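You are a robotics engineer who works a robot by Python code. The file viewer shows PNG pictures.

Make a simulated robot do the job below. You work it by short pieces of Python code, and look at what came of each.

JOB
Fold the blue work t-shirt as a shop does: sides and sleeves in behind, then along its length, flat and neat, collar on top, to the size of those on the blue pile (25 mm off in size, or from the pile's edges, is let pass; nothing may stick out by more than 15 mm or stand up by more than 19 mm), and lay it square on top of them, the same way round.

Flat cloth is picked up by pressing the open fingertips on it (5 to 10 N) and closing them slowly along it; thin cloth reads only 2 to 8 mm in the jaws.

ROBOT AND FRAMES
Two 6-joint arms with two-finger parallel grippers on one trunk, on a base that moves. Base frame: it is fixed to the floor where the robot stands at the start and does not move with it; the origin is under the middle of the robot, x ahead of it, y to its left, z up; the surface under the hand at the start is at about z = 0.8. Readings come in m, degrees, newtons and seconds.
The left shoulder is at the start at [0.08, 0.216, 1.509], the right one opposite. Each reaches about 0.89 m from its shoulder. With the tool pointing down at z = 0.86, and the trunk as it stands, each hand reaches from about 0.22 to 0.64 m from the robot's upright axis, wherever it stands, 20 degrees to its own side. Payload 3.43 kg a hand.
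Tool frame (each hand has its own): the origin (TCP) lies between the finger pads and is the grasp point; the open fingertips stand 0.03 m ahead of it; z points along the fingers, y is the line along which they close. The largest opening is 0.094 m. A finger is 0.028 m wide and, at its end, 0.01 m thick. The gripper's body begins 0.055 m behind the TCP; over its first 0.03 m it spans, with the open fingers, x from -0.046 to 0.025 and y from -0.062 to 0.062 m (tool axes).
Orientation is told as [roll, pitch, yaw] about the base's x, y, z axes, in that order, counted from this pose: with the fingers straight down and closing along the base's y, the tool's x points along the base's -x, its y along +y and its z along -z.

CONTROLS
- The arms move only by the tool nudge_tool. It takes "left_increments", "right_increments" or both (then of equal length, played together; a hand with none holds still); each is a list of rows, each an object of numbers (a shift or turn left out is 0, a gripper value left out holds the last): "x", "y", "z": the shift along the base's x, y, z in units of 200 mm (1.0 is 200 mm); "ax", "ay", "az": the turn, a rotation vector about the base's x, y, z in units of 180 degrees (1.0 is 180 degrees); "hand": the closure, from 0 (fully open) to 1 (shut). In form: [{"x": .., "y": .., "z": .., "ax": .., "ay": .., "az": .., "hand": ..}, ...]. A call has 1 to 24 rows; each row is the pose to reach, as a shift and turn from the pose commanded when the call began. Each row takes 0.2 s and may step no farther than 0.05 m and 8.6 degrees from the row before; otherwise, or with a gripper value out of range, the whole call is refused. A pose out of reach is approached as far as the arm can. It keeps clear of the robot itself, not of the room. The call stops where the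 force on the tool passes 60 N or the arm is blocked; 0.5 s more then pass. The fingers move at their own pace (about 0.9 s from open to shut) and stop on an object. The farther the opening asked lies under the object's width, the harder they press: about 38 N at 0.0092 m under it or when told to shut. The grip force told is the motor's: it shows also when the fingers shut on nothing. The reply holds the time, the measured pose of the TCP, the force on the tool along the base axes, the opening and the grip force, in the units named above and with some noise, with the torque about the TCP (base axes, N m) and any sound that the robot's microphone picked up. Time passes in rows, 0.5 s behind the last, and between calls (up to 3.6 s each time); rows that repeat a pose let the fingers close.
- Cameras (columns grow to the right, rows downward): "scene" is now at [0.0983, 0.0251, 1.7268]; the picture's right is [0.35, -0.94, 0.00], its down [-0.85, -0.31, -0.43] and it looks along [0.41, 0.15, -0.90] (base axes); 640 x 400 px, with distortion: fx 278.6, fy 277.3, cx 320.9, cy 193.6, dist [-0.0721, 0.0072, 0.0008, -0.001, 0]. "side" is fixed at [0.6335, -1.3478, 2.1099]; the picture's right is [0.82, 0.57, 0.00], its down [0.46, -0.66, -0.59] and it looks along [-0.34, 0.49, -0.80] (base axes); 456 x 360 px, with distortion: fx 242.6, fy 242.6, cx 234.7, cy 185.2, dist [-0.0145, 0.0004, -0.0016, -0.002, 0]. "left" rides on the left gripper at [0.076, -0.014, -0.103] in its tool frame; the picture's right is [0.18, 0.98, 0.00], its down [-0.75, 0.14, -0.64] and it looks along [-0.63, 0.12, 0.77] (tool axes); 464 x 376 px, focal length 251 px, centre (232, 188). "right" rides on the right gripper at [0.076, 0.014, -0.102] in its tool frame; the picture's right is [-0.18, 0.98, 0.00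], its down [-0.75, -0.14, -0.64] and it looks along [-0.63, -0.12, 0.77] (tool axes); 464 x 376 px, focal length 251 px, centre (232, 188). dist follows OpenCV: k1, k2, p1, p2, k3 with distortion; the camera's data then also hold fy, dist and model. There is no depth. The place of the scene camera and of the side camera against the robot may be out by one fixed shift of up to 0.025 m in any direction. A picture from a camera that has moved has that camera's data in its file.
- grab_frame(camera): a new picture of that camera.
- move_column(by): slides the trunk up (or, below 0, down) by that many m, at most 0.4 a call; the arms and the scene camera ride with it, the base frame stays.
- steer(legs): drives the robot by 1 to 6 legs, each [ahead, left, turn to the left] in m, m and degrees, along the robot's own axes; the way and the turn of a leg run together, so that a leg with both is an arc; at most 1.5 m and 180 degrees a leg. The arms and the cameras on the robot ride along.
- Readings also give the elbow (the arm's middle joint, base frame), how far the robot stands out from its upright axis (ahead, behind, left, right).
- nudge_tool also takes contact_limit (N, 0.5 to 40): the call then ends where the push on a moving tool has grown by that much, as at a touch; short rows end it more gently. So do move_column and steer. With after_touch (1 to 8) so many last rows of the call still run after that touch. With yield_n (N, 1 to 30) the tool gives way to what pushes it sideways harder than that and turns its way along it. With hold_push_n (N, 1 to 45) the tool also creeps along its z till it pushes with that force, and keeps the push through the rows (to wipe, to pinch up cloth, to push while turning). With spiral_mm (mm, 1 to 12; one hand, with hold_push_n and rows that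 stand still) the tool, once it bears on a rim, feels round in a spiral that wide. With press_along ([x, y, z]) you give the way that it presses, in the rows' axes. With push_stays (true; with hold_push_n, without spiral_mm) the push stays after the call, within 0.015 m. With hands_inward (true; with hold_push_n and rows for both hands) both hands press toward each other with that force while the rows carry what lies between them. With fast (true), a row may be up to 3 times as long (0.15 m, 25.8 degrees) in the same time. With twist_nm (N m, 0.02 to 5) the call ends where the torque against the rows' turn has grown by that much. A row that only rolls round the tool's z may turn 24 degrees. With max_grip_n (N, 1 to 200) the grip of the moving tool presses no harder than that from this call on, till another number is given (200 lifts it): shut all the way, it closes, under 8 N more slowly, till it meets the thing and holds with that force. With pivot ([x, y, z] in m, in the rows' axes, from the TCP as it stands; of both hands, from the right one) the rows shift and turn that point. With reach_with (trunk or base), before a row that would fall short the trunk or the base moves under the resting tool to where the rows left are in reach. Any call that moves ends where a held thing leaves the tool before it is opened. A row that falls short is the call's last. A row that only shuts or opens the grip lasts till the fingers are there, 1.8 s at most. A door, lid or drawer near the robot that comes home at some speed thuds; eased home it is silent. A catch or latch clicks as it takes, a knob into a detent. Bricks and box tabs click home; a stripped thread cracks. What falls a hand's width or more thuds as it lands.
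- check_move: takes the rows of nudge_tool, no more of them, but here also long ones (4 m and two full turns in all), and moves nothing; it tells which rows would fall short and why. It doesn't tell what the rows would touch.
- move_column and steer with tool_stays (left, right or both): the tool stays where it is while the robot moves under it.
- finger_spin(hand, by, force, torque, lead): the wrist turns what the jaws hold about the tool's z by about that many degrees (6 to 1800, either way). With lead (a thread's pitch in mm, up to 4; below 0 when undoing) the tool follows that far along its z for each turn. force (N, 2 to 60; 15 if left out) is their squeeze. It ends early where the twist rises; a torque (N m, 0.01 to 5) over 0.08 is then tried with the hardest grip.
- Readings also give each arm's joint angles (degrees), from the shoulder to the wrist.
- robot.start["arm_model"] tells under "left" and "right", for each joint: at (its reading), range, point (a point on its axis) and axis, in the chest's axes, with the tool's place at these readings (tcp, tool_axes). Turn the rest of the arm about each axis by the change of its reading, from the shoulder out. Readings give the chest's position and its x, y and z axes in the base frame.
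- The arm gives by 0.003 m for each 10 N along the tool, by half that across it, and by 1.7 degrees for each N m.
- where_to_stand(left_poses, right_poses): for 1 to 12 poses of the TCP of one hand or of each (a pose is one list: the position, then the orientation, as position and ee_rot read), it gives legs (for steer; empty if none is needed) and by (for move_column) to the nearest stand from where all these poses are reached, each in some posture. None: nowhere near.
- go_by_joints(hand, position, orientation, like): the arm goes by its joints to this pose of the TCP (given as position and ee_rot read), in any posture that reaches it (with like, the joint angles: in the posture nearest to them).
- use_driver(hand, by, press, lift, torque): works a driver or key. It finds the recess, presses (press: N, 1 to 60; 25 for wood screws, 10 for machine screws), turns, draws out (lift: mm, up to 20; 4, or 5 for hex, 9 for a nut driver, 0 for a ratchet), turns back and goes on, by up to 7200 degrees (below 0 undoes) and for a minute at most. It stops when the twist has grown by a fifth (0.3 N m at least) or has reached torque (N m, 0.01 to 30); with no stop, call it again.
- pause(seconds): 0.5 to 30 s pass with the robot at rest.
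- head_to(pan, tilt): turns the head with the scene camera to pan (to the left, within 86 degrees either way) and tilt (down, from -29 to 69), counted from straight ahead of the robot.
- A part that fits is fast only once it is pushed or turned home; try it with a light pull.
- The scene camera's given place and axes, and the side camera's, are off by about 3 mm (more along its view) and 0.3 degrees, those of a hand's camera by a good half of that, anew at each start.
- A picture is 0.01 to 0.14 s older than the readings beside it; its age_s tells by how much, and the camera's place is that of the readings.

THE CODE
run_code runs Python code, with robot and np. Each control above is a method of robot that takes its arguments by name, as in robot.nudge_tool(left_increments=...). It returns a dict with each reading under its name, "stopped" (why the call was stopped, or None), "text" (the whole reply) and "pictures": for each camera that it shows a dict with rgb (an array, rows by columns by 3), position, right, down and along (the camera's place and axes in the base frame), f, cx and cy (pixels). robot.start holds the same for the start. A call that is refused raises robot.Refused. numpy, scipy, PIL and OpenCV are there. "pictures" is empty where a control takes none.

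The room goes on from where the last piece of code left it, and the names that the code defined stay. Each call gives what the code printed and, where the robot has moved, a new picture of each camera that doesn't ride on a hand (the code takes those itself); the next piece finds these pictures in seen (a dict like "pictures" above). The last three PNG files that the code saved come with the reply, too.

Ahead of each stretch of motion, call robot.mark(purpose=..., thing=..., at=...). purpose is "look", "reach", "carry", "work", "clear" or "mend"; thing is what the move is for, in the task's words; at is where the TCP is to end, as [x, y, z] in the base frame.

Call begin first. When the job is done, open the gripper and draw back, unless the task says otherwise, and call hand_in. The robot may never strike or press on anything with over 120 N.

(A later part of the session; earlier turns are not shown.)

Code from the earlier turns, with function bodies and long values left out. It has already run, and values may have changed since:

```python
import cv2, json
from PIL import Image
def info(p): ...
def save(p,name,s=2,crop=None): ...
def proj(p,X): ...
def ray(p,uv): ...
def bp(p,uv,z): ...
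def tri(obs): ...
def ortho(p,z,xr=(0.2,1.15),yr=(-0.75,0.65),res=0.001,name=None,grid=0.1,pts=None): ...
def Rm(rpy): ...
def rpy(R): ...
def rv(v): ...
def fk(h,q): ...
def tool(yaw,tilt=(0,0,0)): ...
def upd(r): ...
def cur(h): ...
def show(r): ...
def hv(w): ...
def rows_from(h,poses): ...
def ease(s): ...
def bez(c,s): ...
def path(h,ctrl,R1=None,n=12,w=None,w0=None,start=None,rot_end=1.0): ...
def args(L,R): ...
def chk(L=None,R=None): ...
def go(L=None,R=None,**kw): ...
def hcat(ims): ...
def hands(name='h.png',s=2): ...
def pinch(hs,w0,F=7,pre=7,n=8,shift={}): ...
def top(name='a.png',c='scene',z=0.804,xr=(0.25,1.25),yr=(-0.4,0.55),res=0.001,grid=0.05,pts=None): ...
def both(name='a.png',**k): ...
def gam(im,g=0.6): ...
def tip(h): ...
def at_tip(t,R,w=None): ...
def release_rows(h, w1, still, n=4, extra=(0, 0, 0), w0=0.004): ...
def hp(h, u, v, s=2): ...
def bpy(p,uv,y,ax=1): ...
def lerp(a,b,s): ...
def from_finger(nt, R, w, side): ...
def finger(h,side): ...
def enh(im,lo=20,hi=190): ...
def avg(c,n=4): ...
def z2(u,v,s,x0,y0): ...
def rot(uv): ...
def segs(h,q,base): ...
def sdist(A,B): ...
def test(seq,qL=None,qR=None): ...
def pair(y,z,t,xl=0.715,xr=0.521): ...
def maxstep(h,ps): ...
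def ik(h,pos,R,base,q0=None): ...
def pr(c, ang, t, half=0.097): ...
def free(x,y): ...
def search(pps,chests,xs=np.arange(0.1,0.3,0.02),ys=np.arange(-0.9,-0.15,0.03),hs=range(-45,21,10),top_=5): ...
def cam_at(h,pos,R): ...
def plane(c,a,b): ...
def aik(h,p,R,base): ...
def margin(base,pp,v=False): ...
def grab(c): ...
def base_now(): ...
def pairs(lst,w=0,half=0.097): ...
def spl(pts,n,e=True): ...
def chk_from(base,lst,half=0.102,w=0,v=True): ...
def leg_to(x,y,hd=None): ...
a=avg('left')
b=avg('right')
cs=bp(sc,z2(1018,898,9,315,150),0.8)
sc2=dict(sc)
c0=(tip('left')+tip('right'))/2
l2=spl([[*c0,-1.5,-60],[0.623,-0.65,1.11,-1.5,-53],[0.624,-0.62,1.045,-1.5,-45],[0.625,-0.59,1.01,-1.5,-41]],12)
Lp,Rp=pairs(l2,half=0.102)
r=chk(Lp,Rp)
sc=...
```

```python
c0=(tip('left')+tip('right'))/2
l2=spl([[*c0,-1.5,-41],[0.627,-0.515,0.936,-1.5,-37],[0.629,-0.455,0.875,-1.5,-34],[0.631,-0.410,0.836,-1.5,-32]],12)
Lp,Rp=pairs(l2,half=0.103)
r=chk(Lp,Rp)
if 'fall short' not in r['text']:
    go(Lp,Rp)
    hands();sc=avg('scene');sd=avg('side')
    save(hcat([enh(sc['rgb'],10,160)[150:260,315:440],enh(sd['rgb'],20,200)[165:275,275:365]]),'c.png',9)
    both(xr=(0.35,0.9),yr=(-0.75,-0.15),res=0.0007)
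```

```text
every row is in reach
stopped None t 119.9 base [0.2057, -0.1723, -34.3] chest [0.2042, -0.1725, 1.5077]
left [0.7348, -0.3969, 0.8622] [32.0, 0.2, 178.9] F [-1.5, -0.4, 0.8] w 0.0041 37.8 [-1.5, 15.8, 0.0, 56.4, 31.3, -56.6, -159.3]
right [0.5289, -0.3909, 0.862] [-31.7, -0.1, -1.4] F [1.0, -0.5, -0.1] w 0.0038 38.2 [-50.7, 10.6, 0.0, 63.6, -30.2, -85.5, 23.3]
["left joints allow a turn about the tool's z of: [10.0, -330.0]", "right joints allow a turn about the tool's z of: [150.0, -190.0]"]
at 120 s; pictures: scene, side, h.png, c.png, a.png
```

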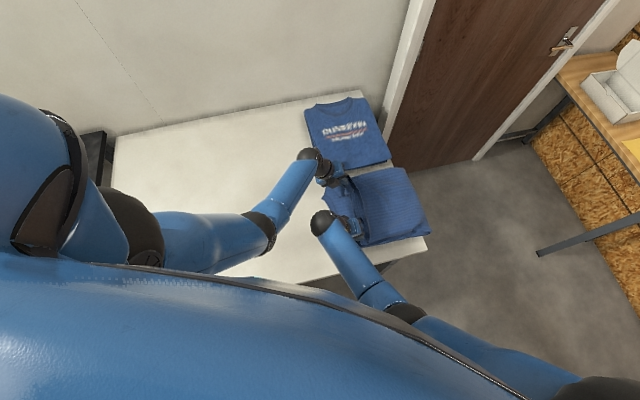

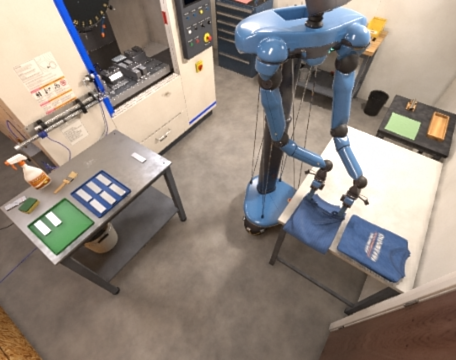

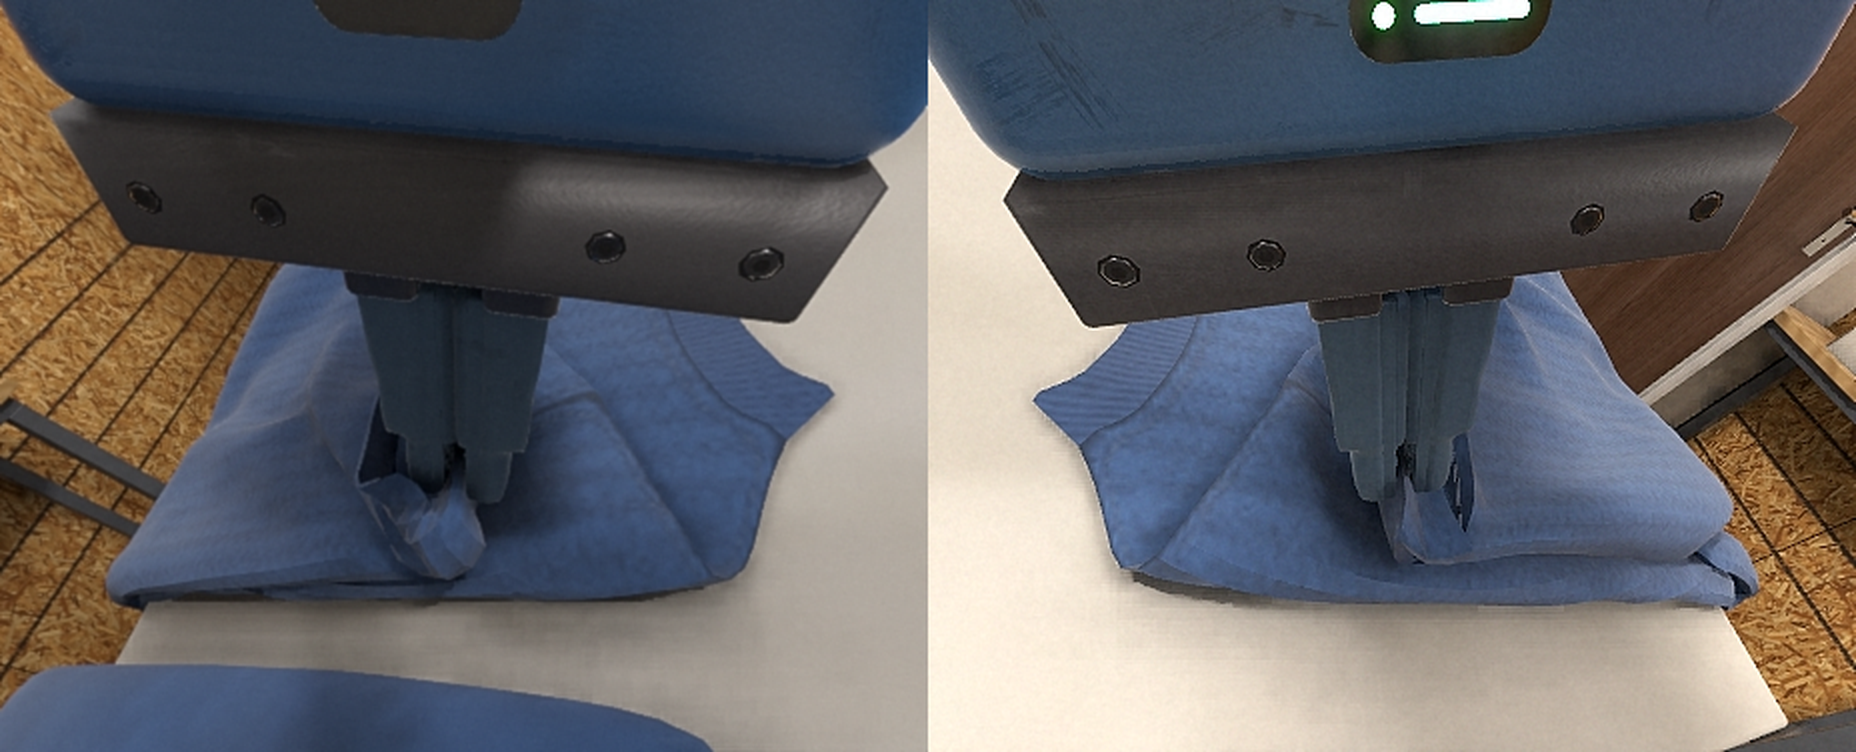

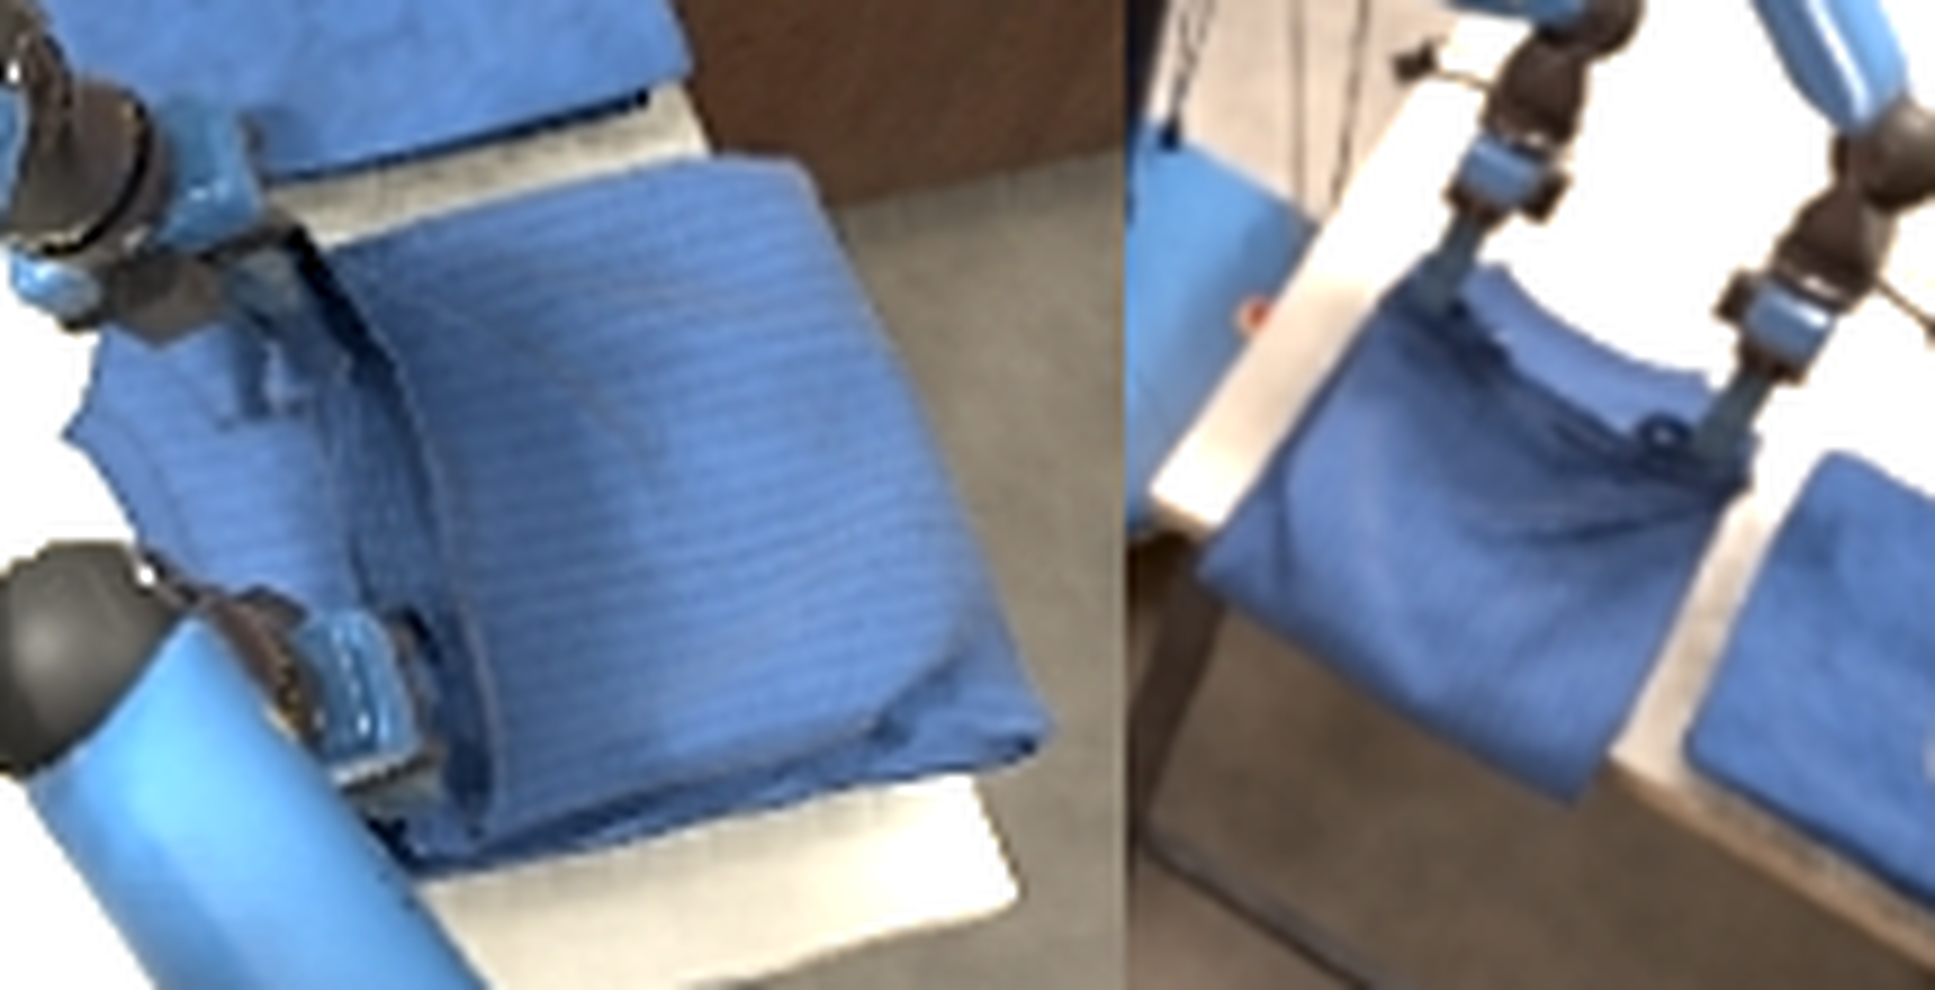

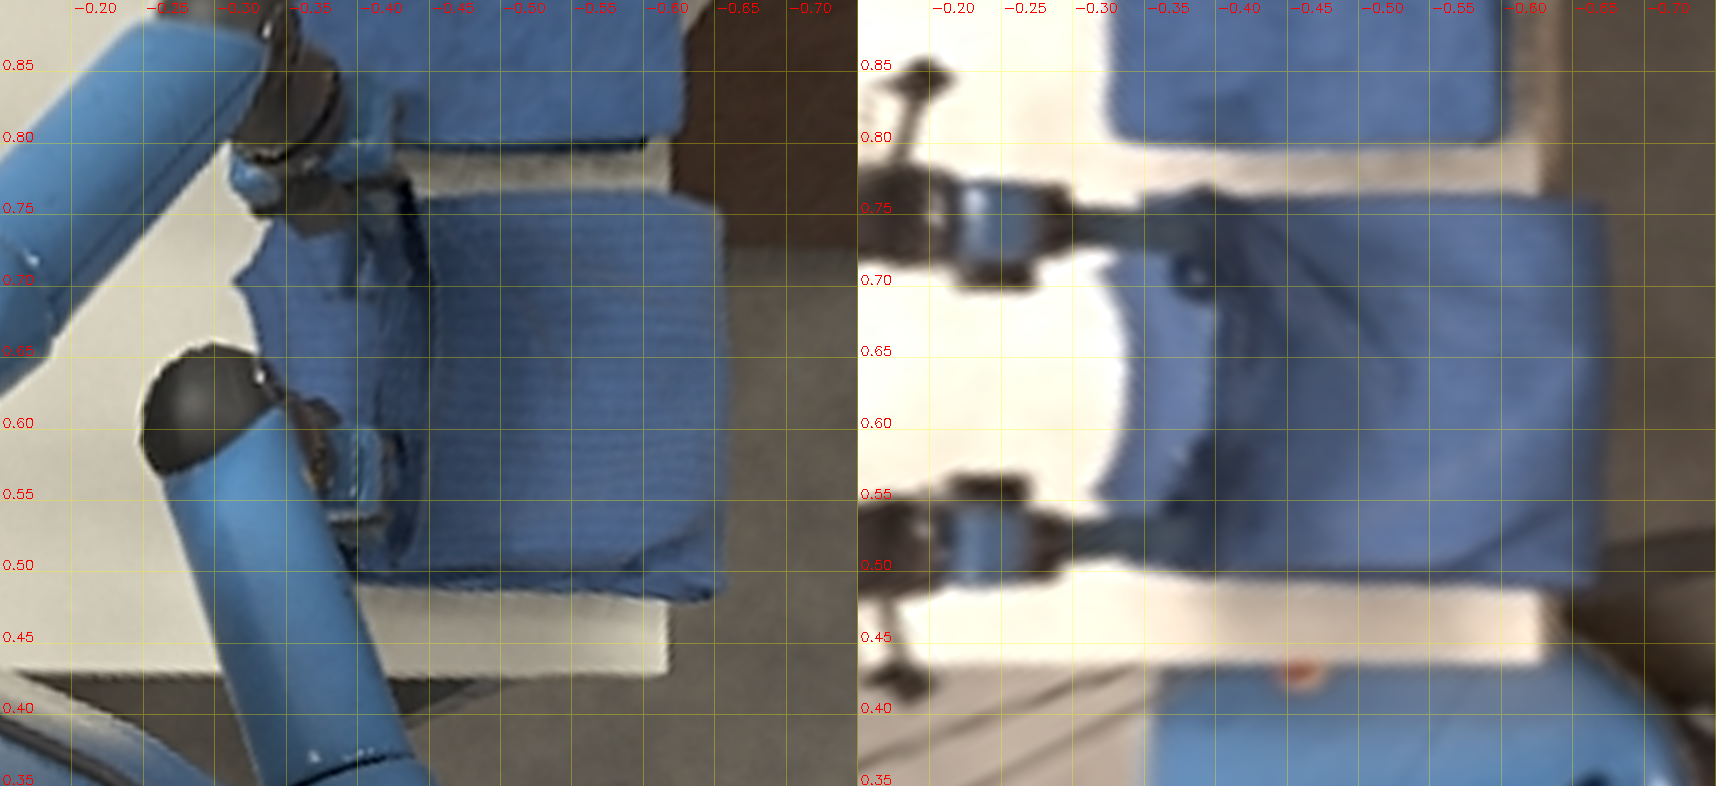

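```python
c0=(tip('left')+tip('right'))/2
lst=[(c0+[0,0.001,0.002],-1.5,-32,0.016),(c0+[0,0.002,0.005],-1.5,-32,0.028),(c0+[0,0.002,0.009],-1.5,-32,0.036),(c0+[0,0.004,0.014],-1.5,-31,0.036),
     (c0+[0,0.008,0.026],-1.5,-27,0.036),(c0+[0,0.008,0.040],-1.5,-22,0.036),(c0+[0,0.002,0.052],-1.5,-17,0.036),(c0+[0,-0.008,0.058],-1.5,-13,0.036)]
Lp,Rp=pairs(lst,half=0.103)
r=chk(Lp,Rp)
if 'fall short' not in r['text']:
    robot.mark(purpose='clear',thing='blue work t-shirt: let go of the hem',at=Rp[-1][0].tolist())
    go(Lp,Rp)
    hands();sc=avg('scene');sd=avg('side')
    save(hcat([enh(sc['rgb'],10,160)[150:260,315:440],enh(sd['rgb'],20,200)[165:275,275:365]]),'c.png',9)
```

```text
every row is in reach
stopped None t 122.5 base [0.2057, -0.1723, -34.3] chest [0.2038, -0.172, 1.5076]
left [0.7333, -0.4138, 0.9241] [13.1, 0.1, 178.5] F [-1.5, -0.5, 0.8] w 0.036 0.0 [-9.4, 20.2, 0.0, 66.3, 9.8, -77.7, -139.1]
right [0.5286, -0.4082, 0.9235] [-13.0, 0.2, -1.1] F [-1.2, 0.4, -2.2] w 0.0357 0.1 [-39.3, 4.4, 0.0, 87.6, -12.9, -93.5, 5.5]
["left joints allow a turn about the tool's z of: [30.0, -310.0]", "right joints allow a turn about the tool's z of: [160.0, -170.0]"]
at 123 s; pictures: scene, side, h.png, c.png
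```

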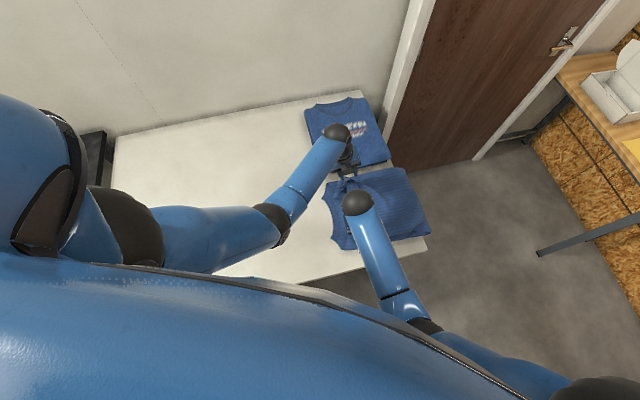

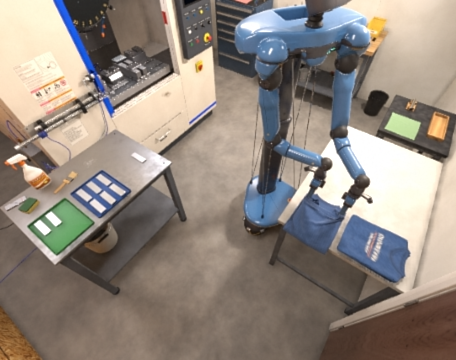

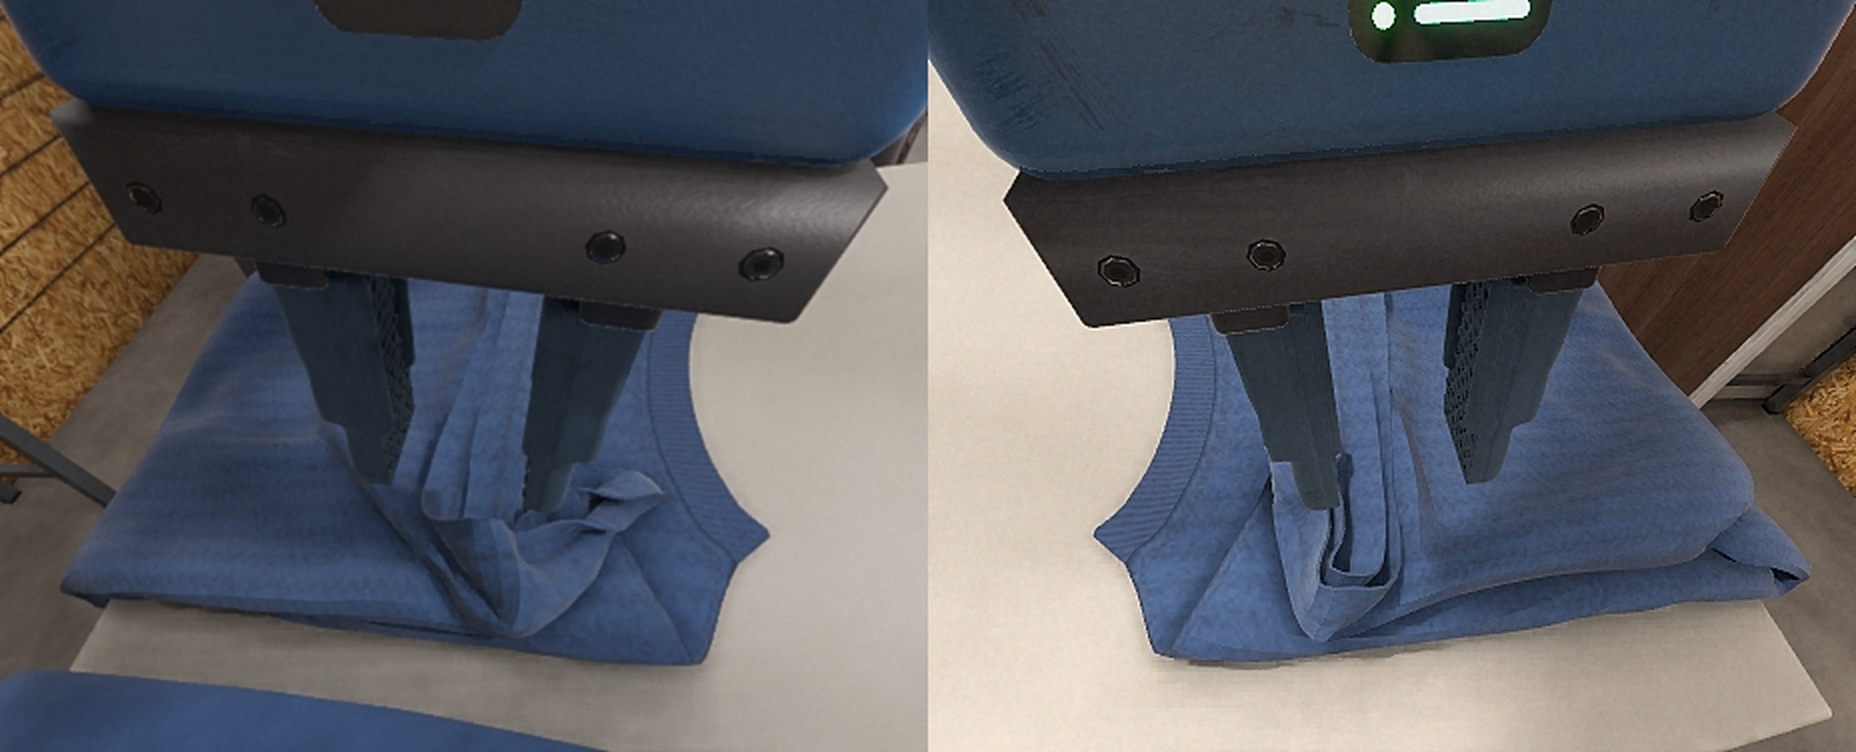

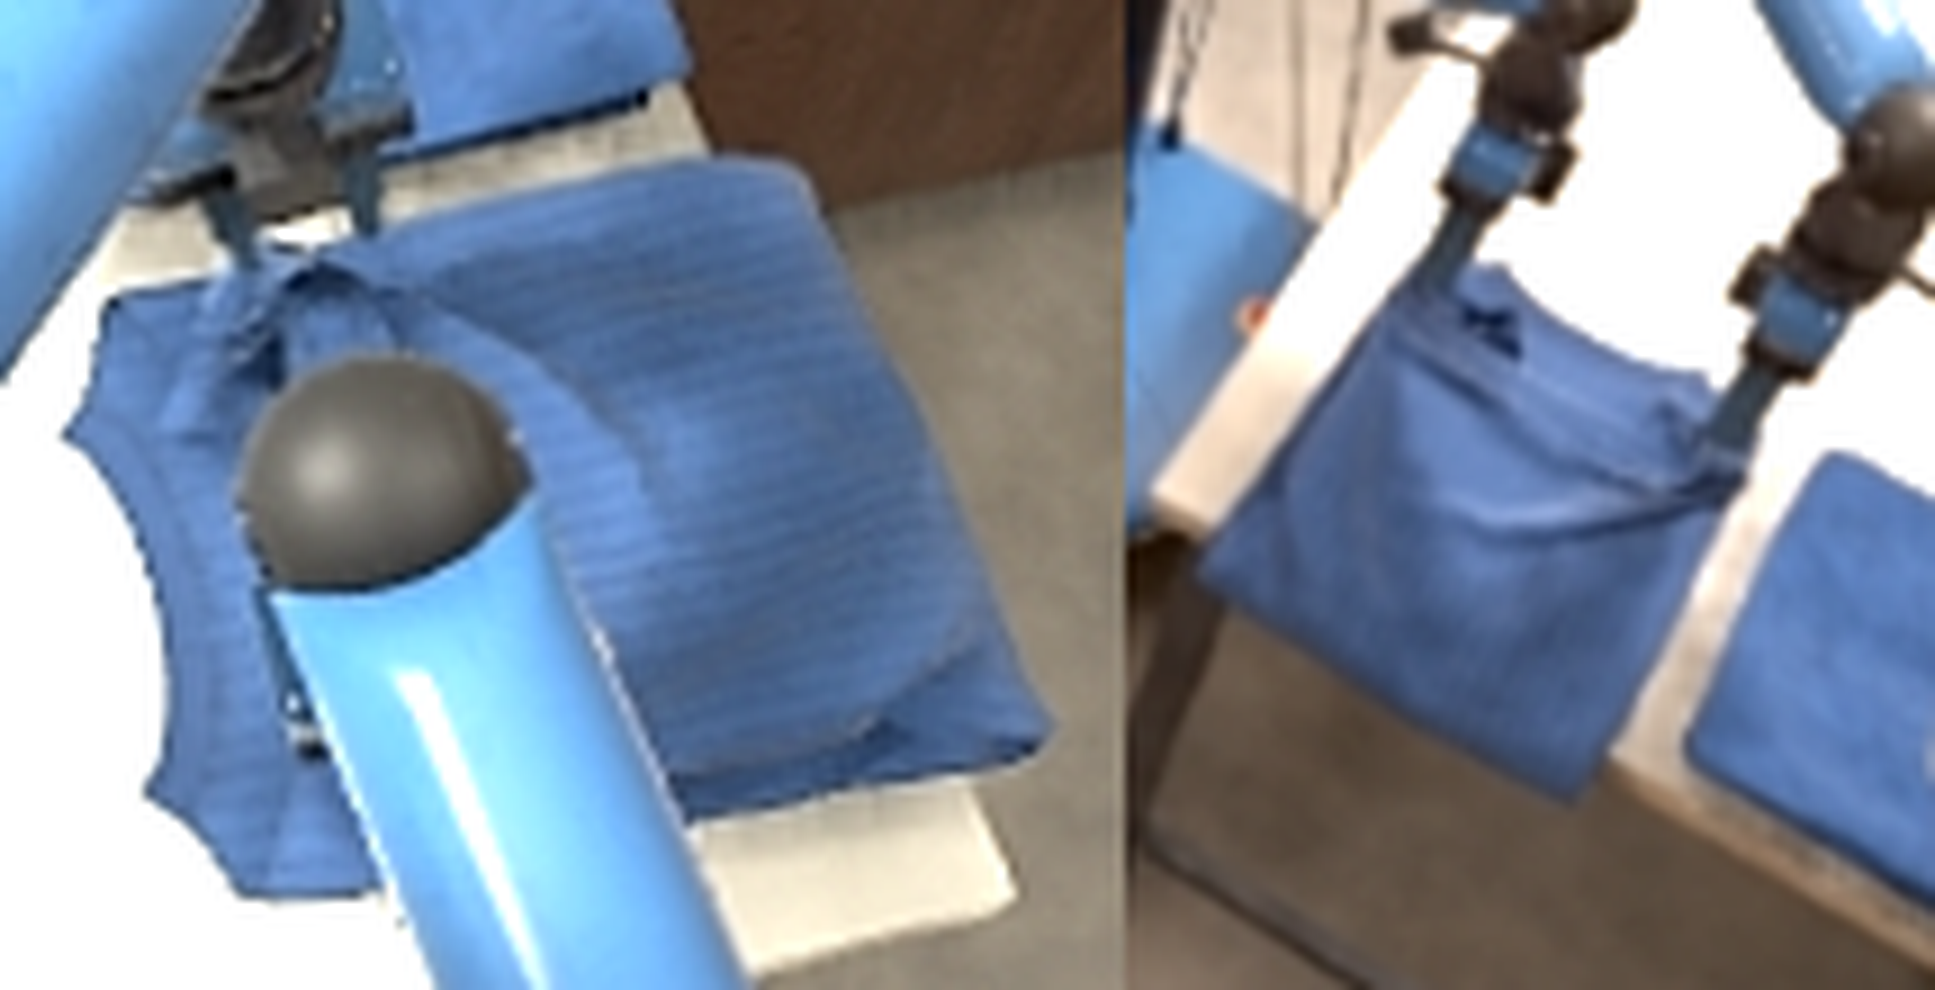

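```python
a=avg('left');b=avg('right')
save(enh(b['rgb'][::-1,::-1],5,150),'a.png',7,(110,130,330,345))
save(enh(a['rgb'][::-1,::-1],5,140),'b.png',7,(130,130,350,345))
Image.fromarray(hcat([ortho(p,0.83,xr=(0.46,0.8),yr=(-0.56,-0.28),res=0.0004,grid=0.02) for p in (a,b)])).save('c.png')
```

```text
at 123 s; pictures: a.png, b.png, c.png
```

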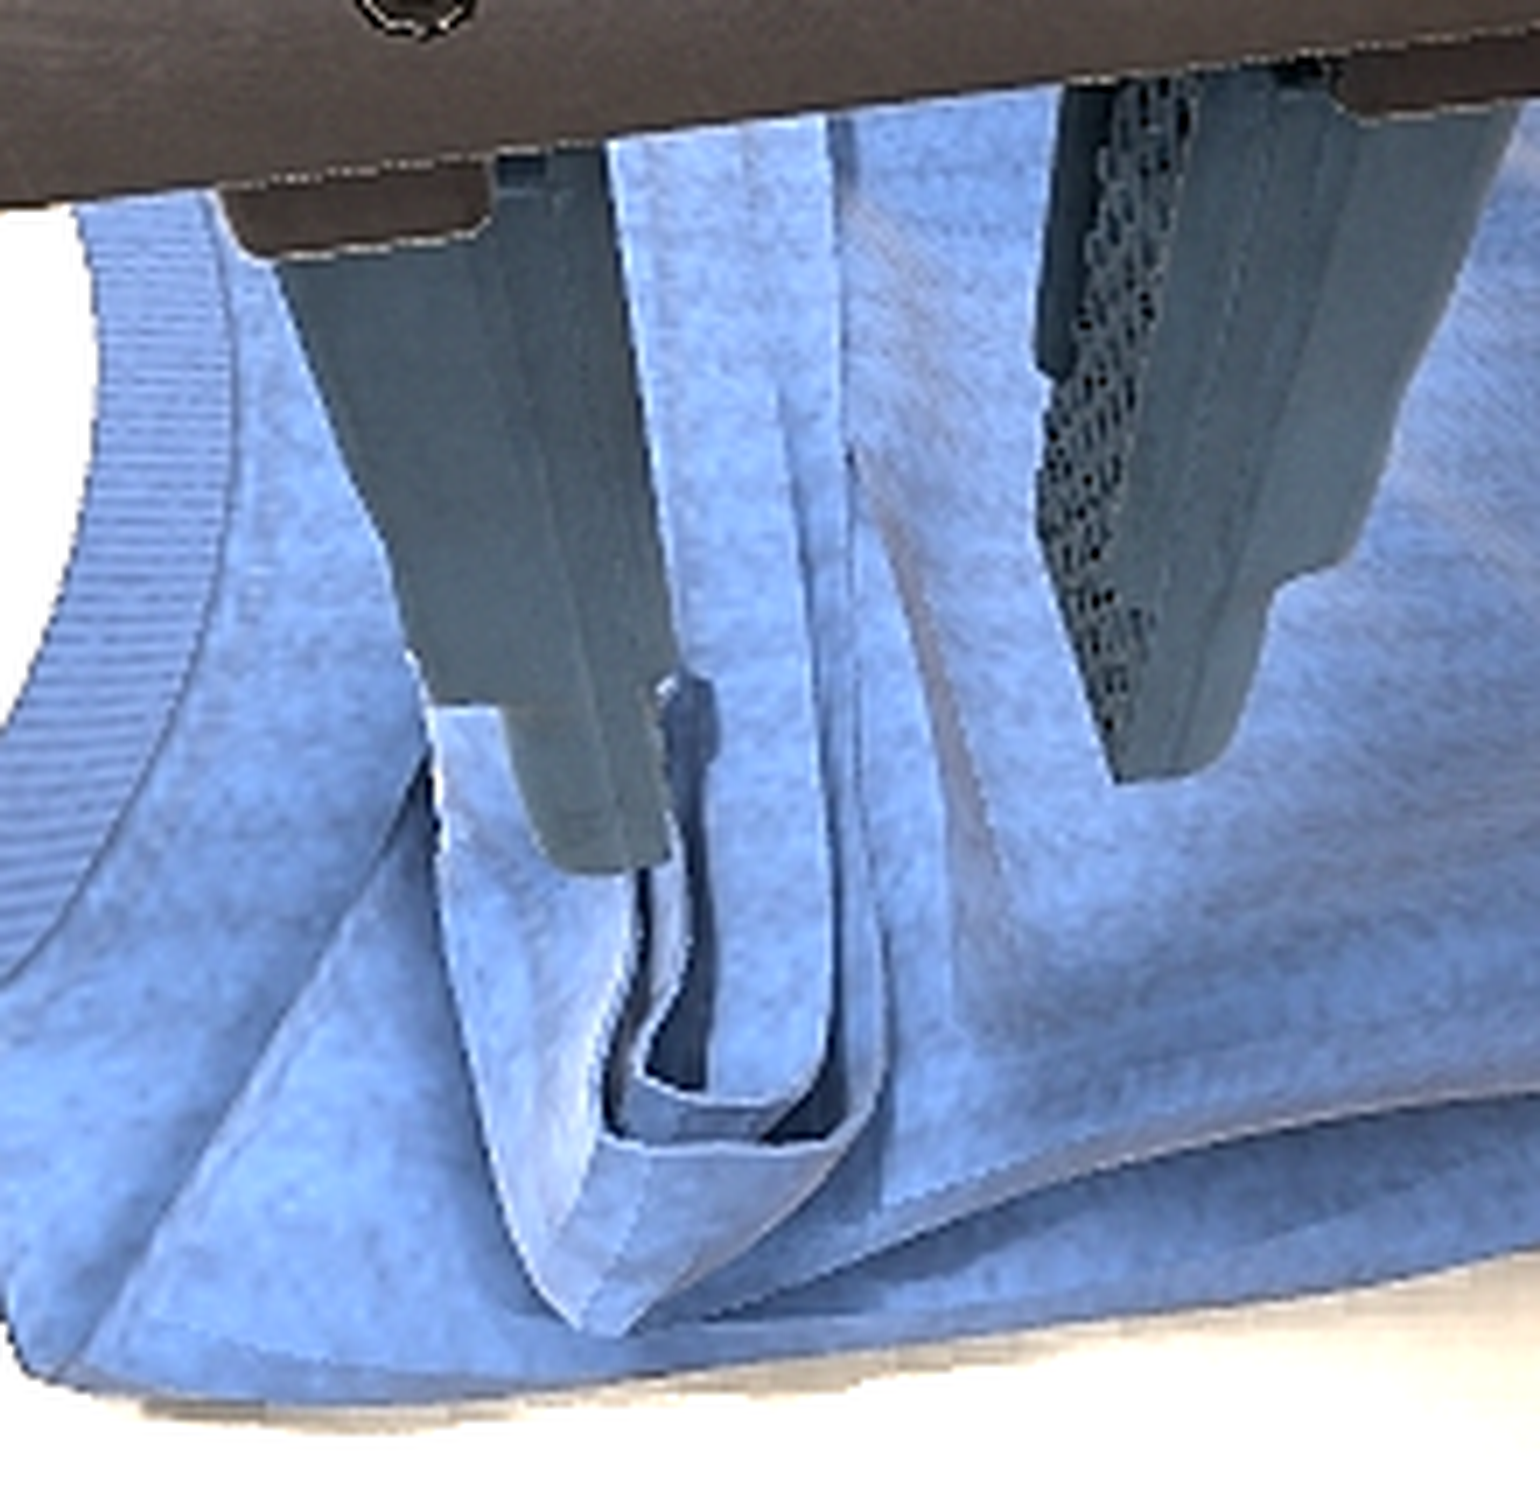

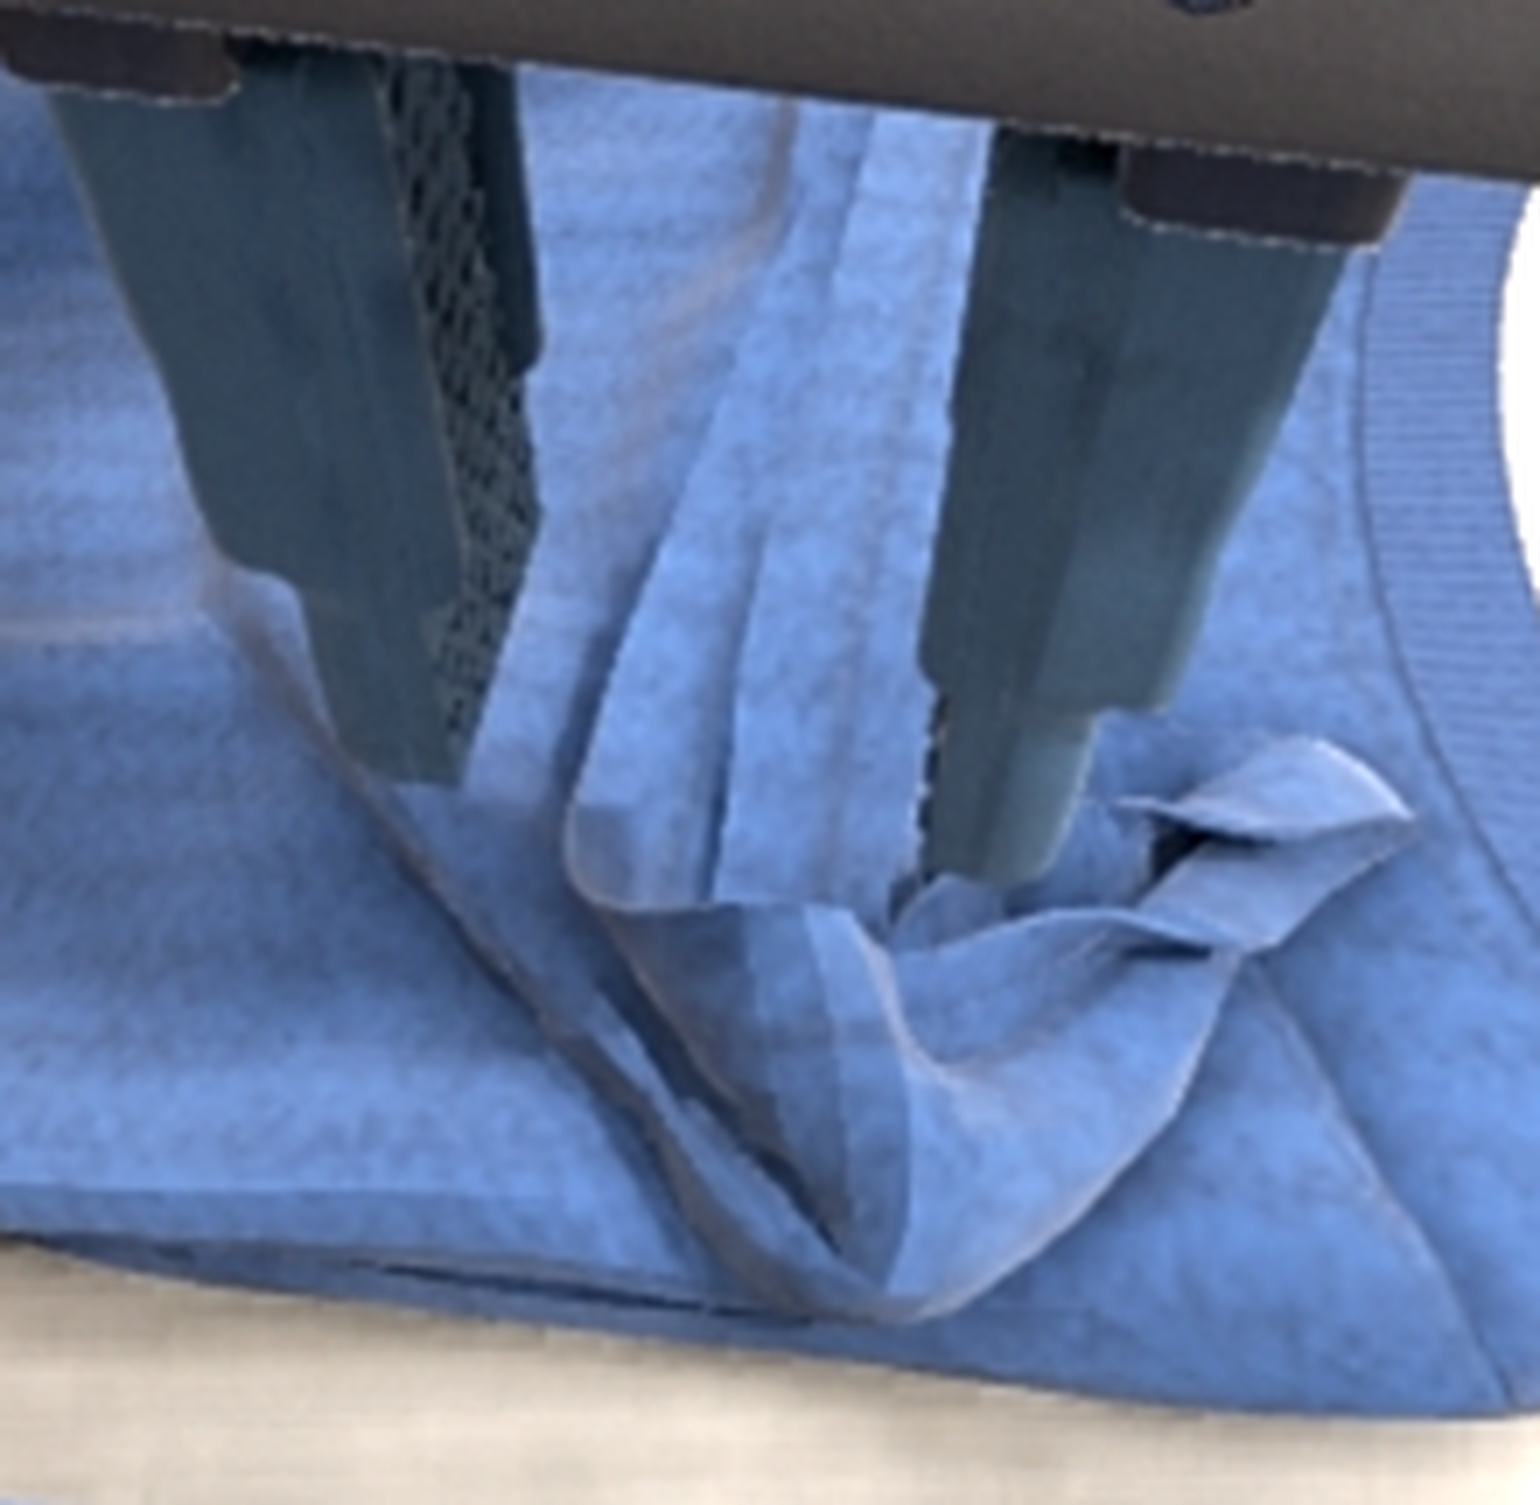

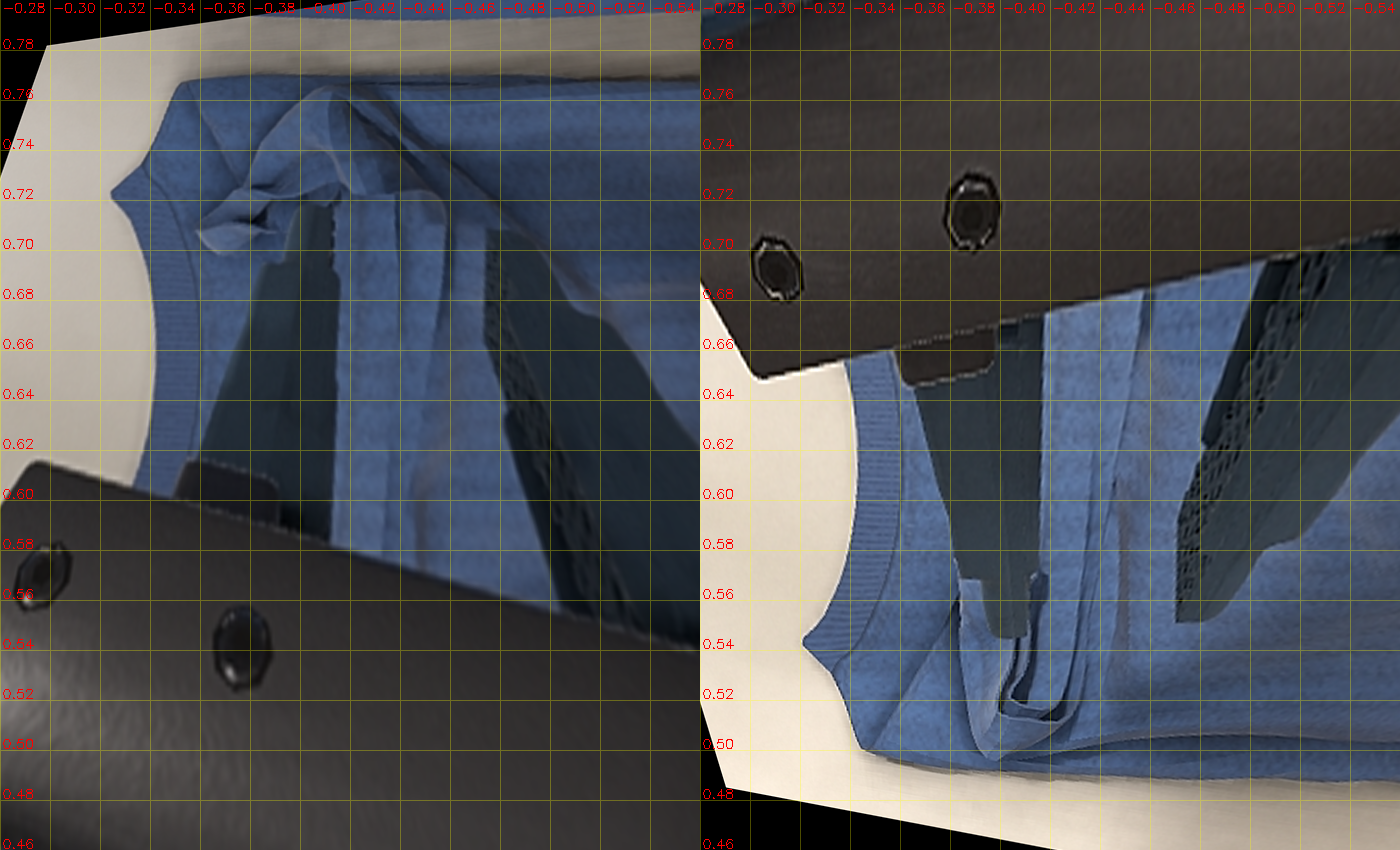

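```python
sd=avg('side',8);sc=avg('scene',6)
cs=bp(sc,z2(1018,898,9,315,150),0.8);sc2=dict(sc);sc2['position']=sc['position']+(np.array([0.437,-0.626,0.8])-cs)
cs=bp(sd,z2(1152-1125,497,9,275,165),0.8);print(cs.round(3))
sd2=dict(sd);sd2['position']=sd['position']+(np.array([0.437,-0.626,0.8])-cs)
def overlay(p,crop,s,pts,lo=20,hi=190):
    im=np.array(Image.fromarray(enh(p['rgb'],lo,hi)[crop[1]:crop[3],crop[0]:crop[2]]).resize(((crop[2]-crop[0])*s,(crop[3]-crop[1])*s),Image.LANCZOS))
    for X,col in pts:
        u=(proj(p,X)-crop[:2]+.5)*s;cv2.circle(im,(int(u[0]),int(u[1])),4,col,-1)
    return im
pts=[]
for p,uvs,off in ((a,[(570,840),(690,450),(800,200),(850,910),(1410,815),(215,600)],(130,130)),(b,[(885,1050),(855,450),(610,1135)],(110,130))):
    for uv in uvs:
        for z,col in ((0.825,(255,0,0)),(0.84,(255,255,0)),(0.855,(0,255,0))):
            pts.append((bp(p,rot(z2(*uv,7,*off)),z),col))
        print([q[0].round(3).tolist() for q in pts[-3:]])
Image.fromarray(hcat([overlay(sd2,(295,185,355,235),16,pts),overlay(sc2,(325,165,395,225),14,pts,10,160)])).save('a.png')
```

```text
[ 0.439 -0.628  0.8  ]
[[0.713, -0.459, 0.825], [0.72, -0.453, 0.84], [0.728, -0.447, 0.855]]
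[[0.648, -0.455, 0.825], [0.66, -0.449, 0.84], [0.673, -0.443, 0.855]]
[[0.593, -0.445, 0.825], [0.61, -0.44, 0.84], [0.627, -0.435, 0.855]]
[[0.72, -0.422, 0.825], [0.727, -0.419, 0.84], [0.734, -0.415, 0.855]]
[[0.705, -0.358, 0.825], [0.713, -0.359, 0.84], [0.721, -0.361, 0.855]]
[[0.676, -0.525, 0.825], [0.686, -0.514, 0.84], [0.697, -0.503, 0.855]]
[[0.522, -0.433, 0.825], [0.517, -0.428, 0.84], [0.512, -0.423, 0.855]]
[[0.612, -0.449, 0.825], [0.6, -0.443, 0.84], [0.588, -0.436, 0.855]]
[[0.517, -0.401, 0.825], [0.512, -0.398, 0.84], [0.507, -0.396, 0.855]]
at 123 s; pictures: a.png
```

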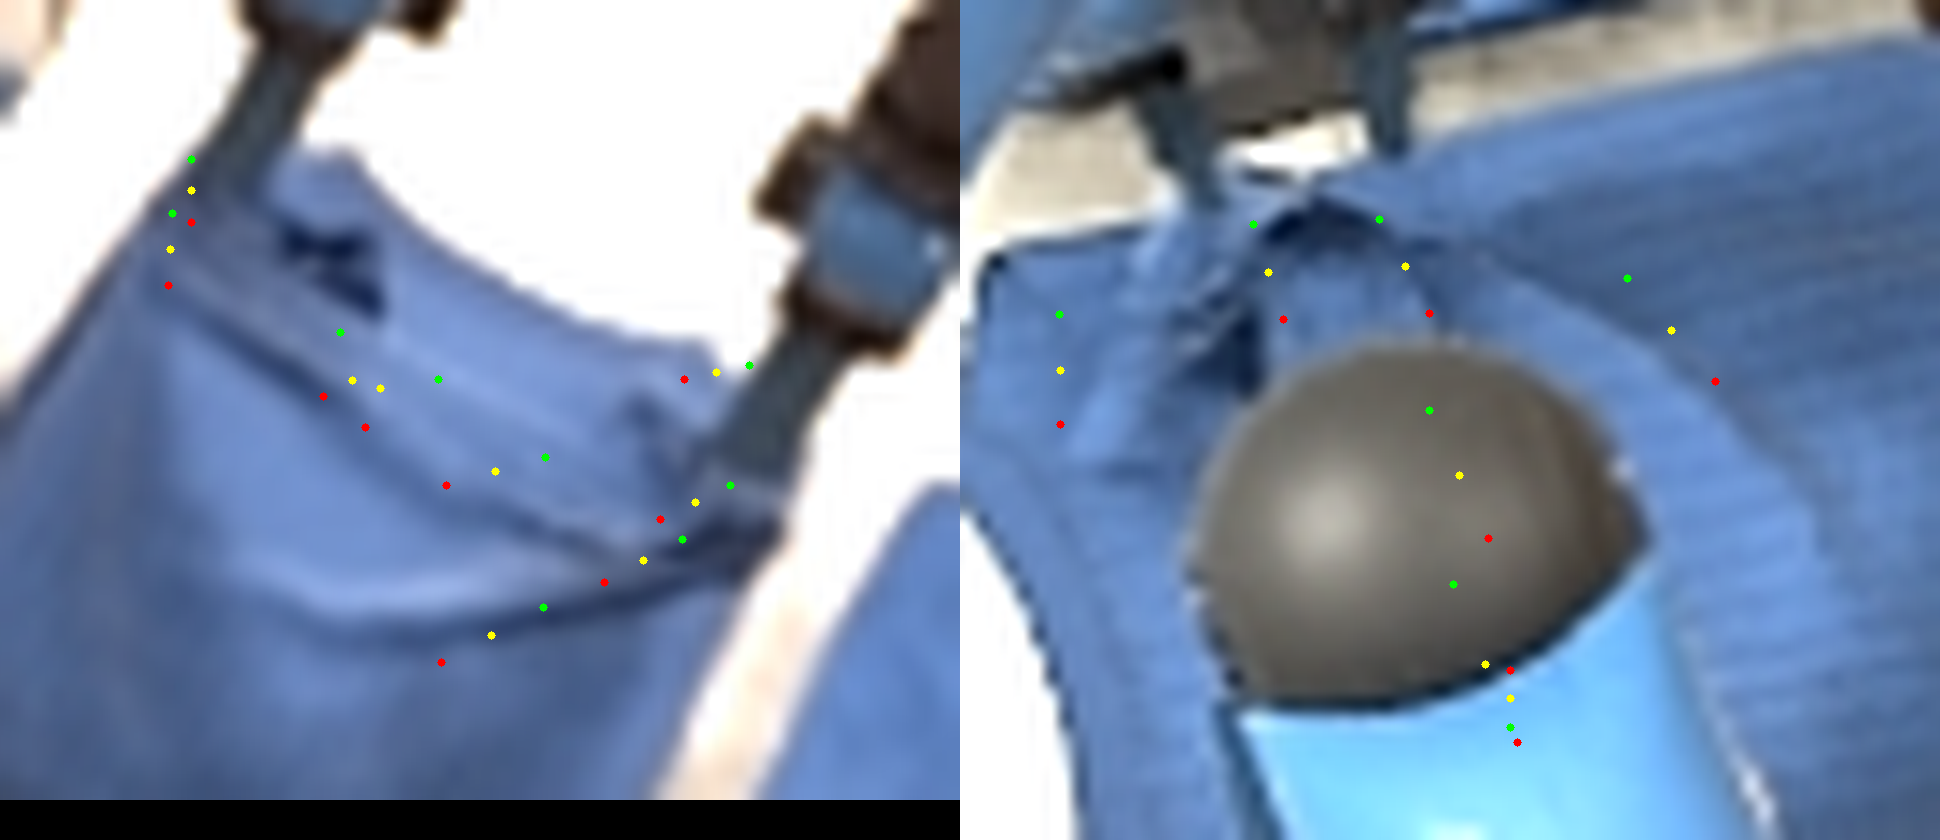

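```python
RL_=rv([0,0,-1.5])@tool(-180,(8,0,0));RR_=rv([0,0,-1.5])@tool(0,(8,0,0))
tl=np.array([0.720,-0.505,0.856]);tr=np.array([0.529,-0.478,0.850])
Lp=path('left',[at_tip(tl+[0,0.01,0.035],RL_)[0],at_tip(tl,RL_)[0]],RL_,n=7,w=0.014,w0=0.036)
Rp=path('right',[at_tip(tr+[0,0.005,0.04],RR_)[0],at_tip(tr,RR_)[0]],RR_,n=7,w=0.014,w0=0.036)
r=chk(Lp,Rp)
if 'fall short' not in r['text']:
    robot.mark(purpose='reach',thing='blue work t-shirt: turned-back hem',at=Rp[-1][0].tolist())
    go(Lp,Rp)
    a2=avg('left');b2=avg('right')
    save(enh(b2['rgb'][::-1,::-1],5,150),'a.png',5,(0,130,330,376))
    save(enh(a2['rgb'][::-1,::-1],5,140),'b.png',5,(134,130,464,376))
```

```text
left hand would fall short: row 5, 6, 7 (row 5: the arm is stretched; short by 0.012 m and 3.0 degrees; the last pose is in reach with the trunk moved by -0.1 m; with reach_with the robot looks for a place from which the rows are in reach)
at 123 s; pictures: scene, side
```

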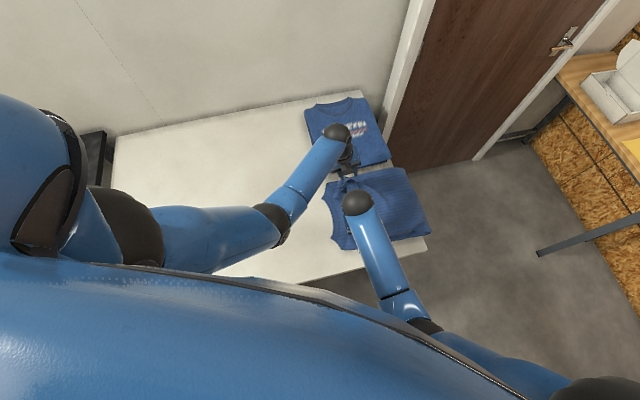

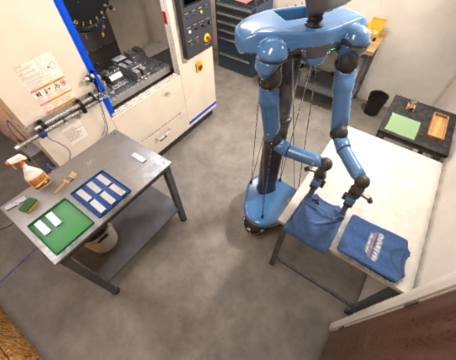

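```python
up=np.array([0,0,0.06])
RL_=rv([0,0,-1.5])@tool(-180,(4,0,0));RR_=rv([0,0,-1.5])@tool(0,(4,0,0))
Lp=path('left',[at_tip(tl+up,RL_)[0]],RL_,n=6,w=0.014,w0=0.036)
Rp=path('right',[at_tip(tr+up,RR_)[0]],RR_,n=6,w=0.014,w0=0.036)
r=chk(Lp,Rp)
r2=chk([at_tip(np.array(t)+up,RL_,0.014) for t in ((0.72,-0.505,0.826),(0.725,-0.32,0.822))],[at_tip(np.array(t)+up,RR_,0.014) for t in ((0.529,-0.478,0.823),(0.532,-0.32,0.82))])
if 'fall short' not in r['text']+r2['text']:
    robot.mark(purpose='reach',thing='blue work t-shirt: turned-back hem',at=at_tip(tr,RR_)[0].tolist())
    go(Lp,Rp);show(upd(robot.move_column(by=-0.06)))
    a2=avg('left');b2=avg('right')
    save(enh(b2['rgb'][::-1,::-1],5,150),'a.png',5,(0,130,330,376))
    save(enh(a2['rgb'][::-1,::-1],5,140),'b.png',5,(134,130,464,376))
```

```text
every row is in reach
left hand would fall short: row 1 (row 1: the arm is stretched; short by 0.015 m and 3.0 degrees; another posture of the arm reaches the last pose; with reach_with the robot looks for a place from which the rows are in reach)
at 123 s; pictures: scene, side
```

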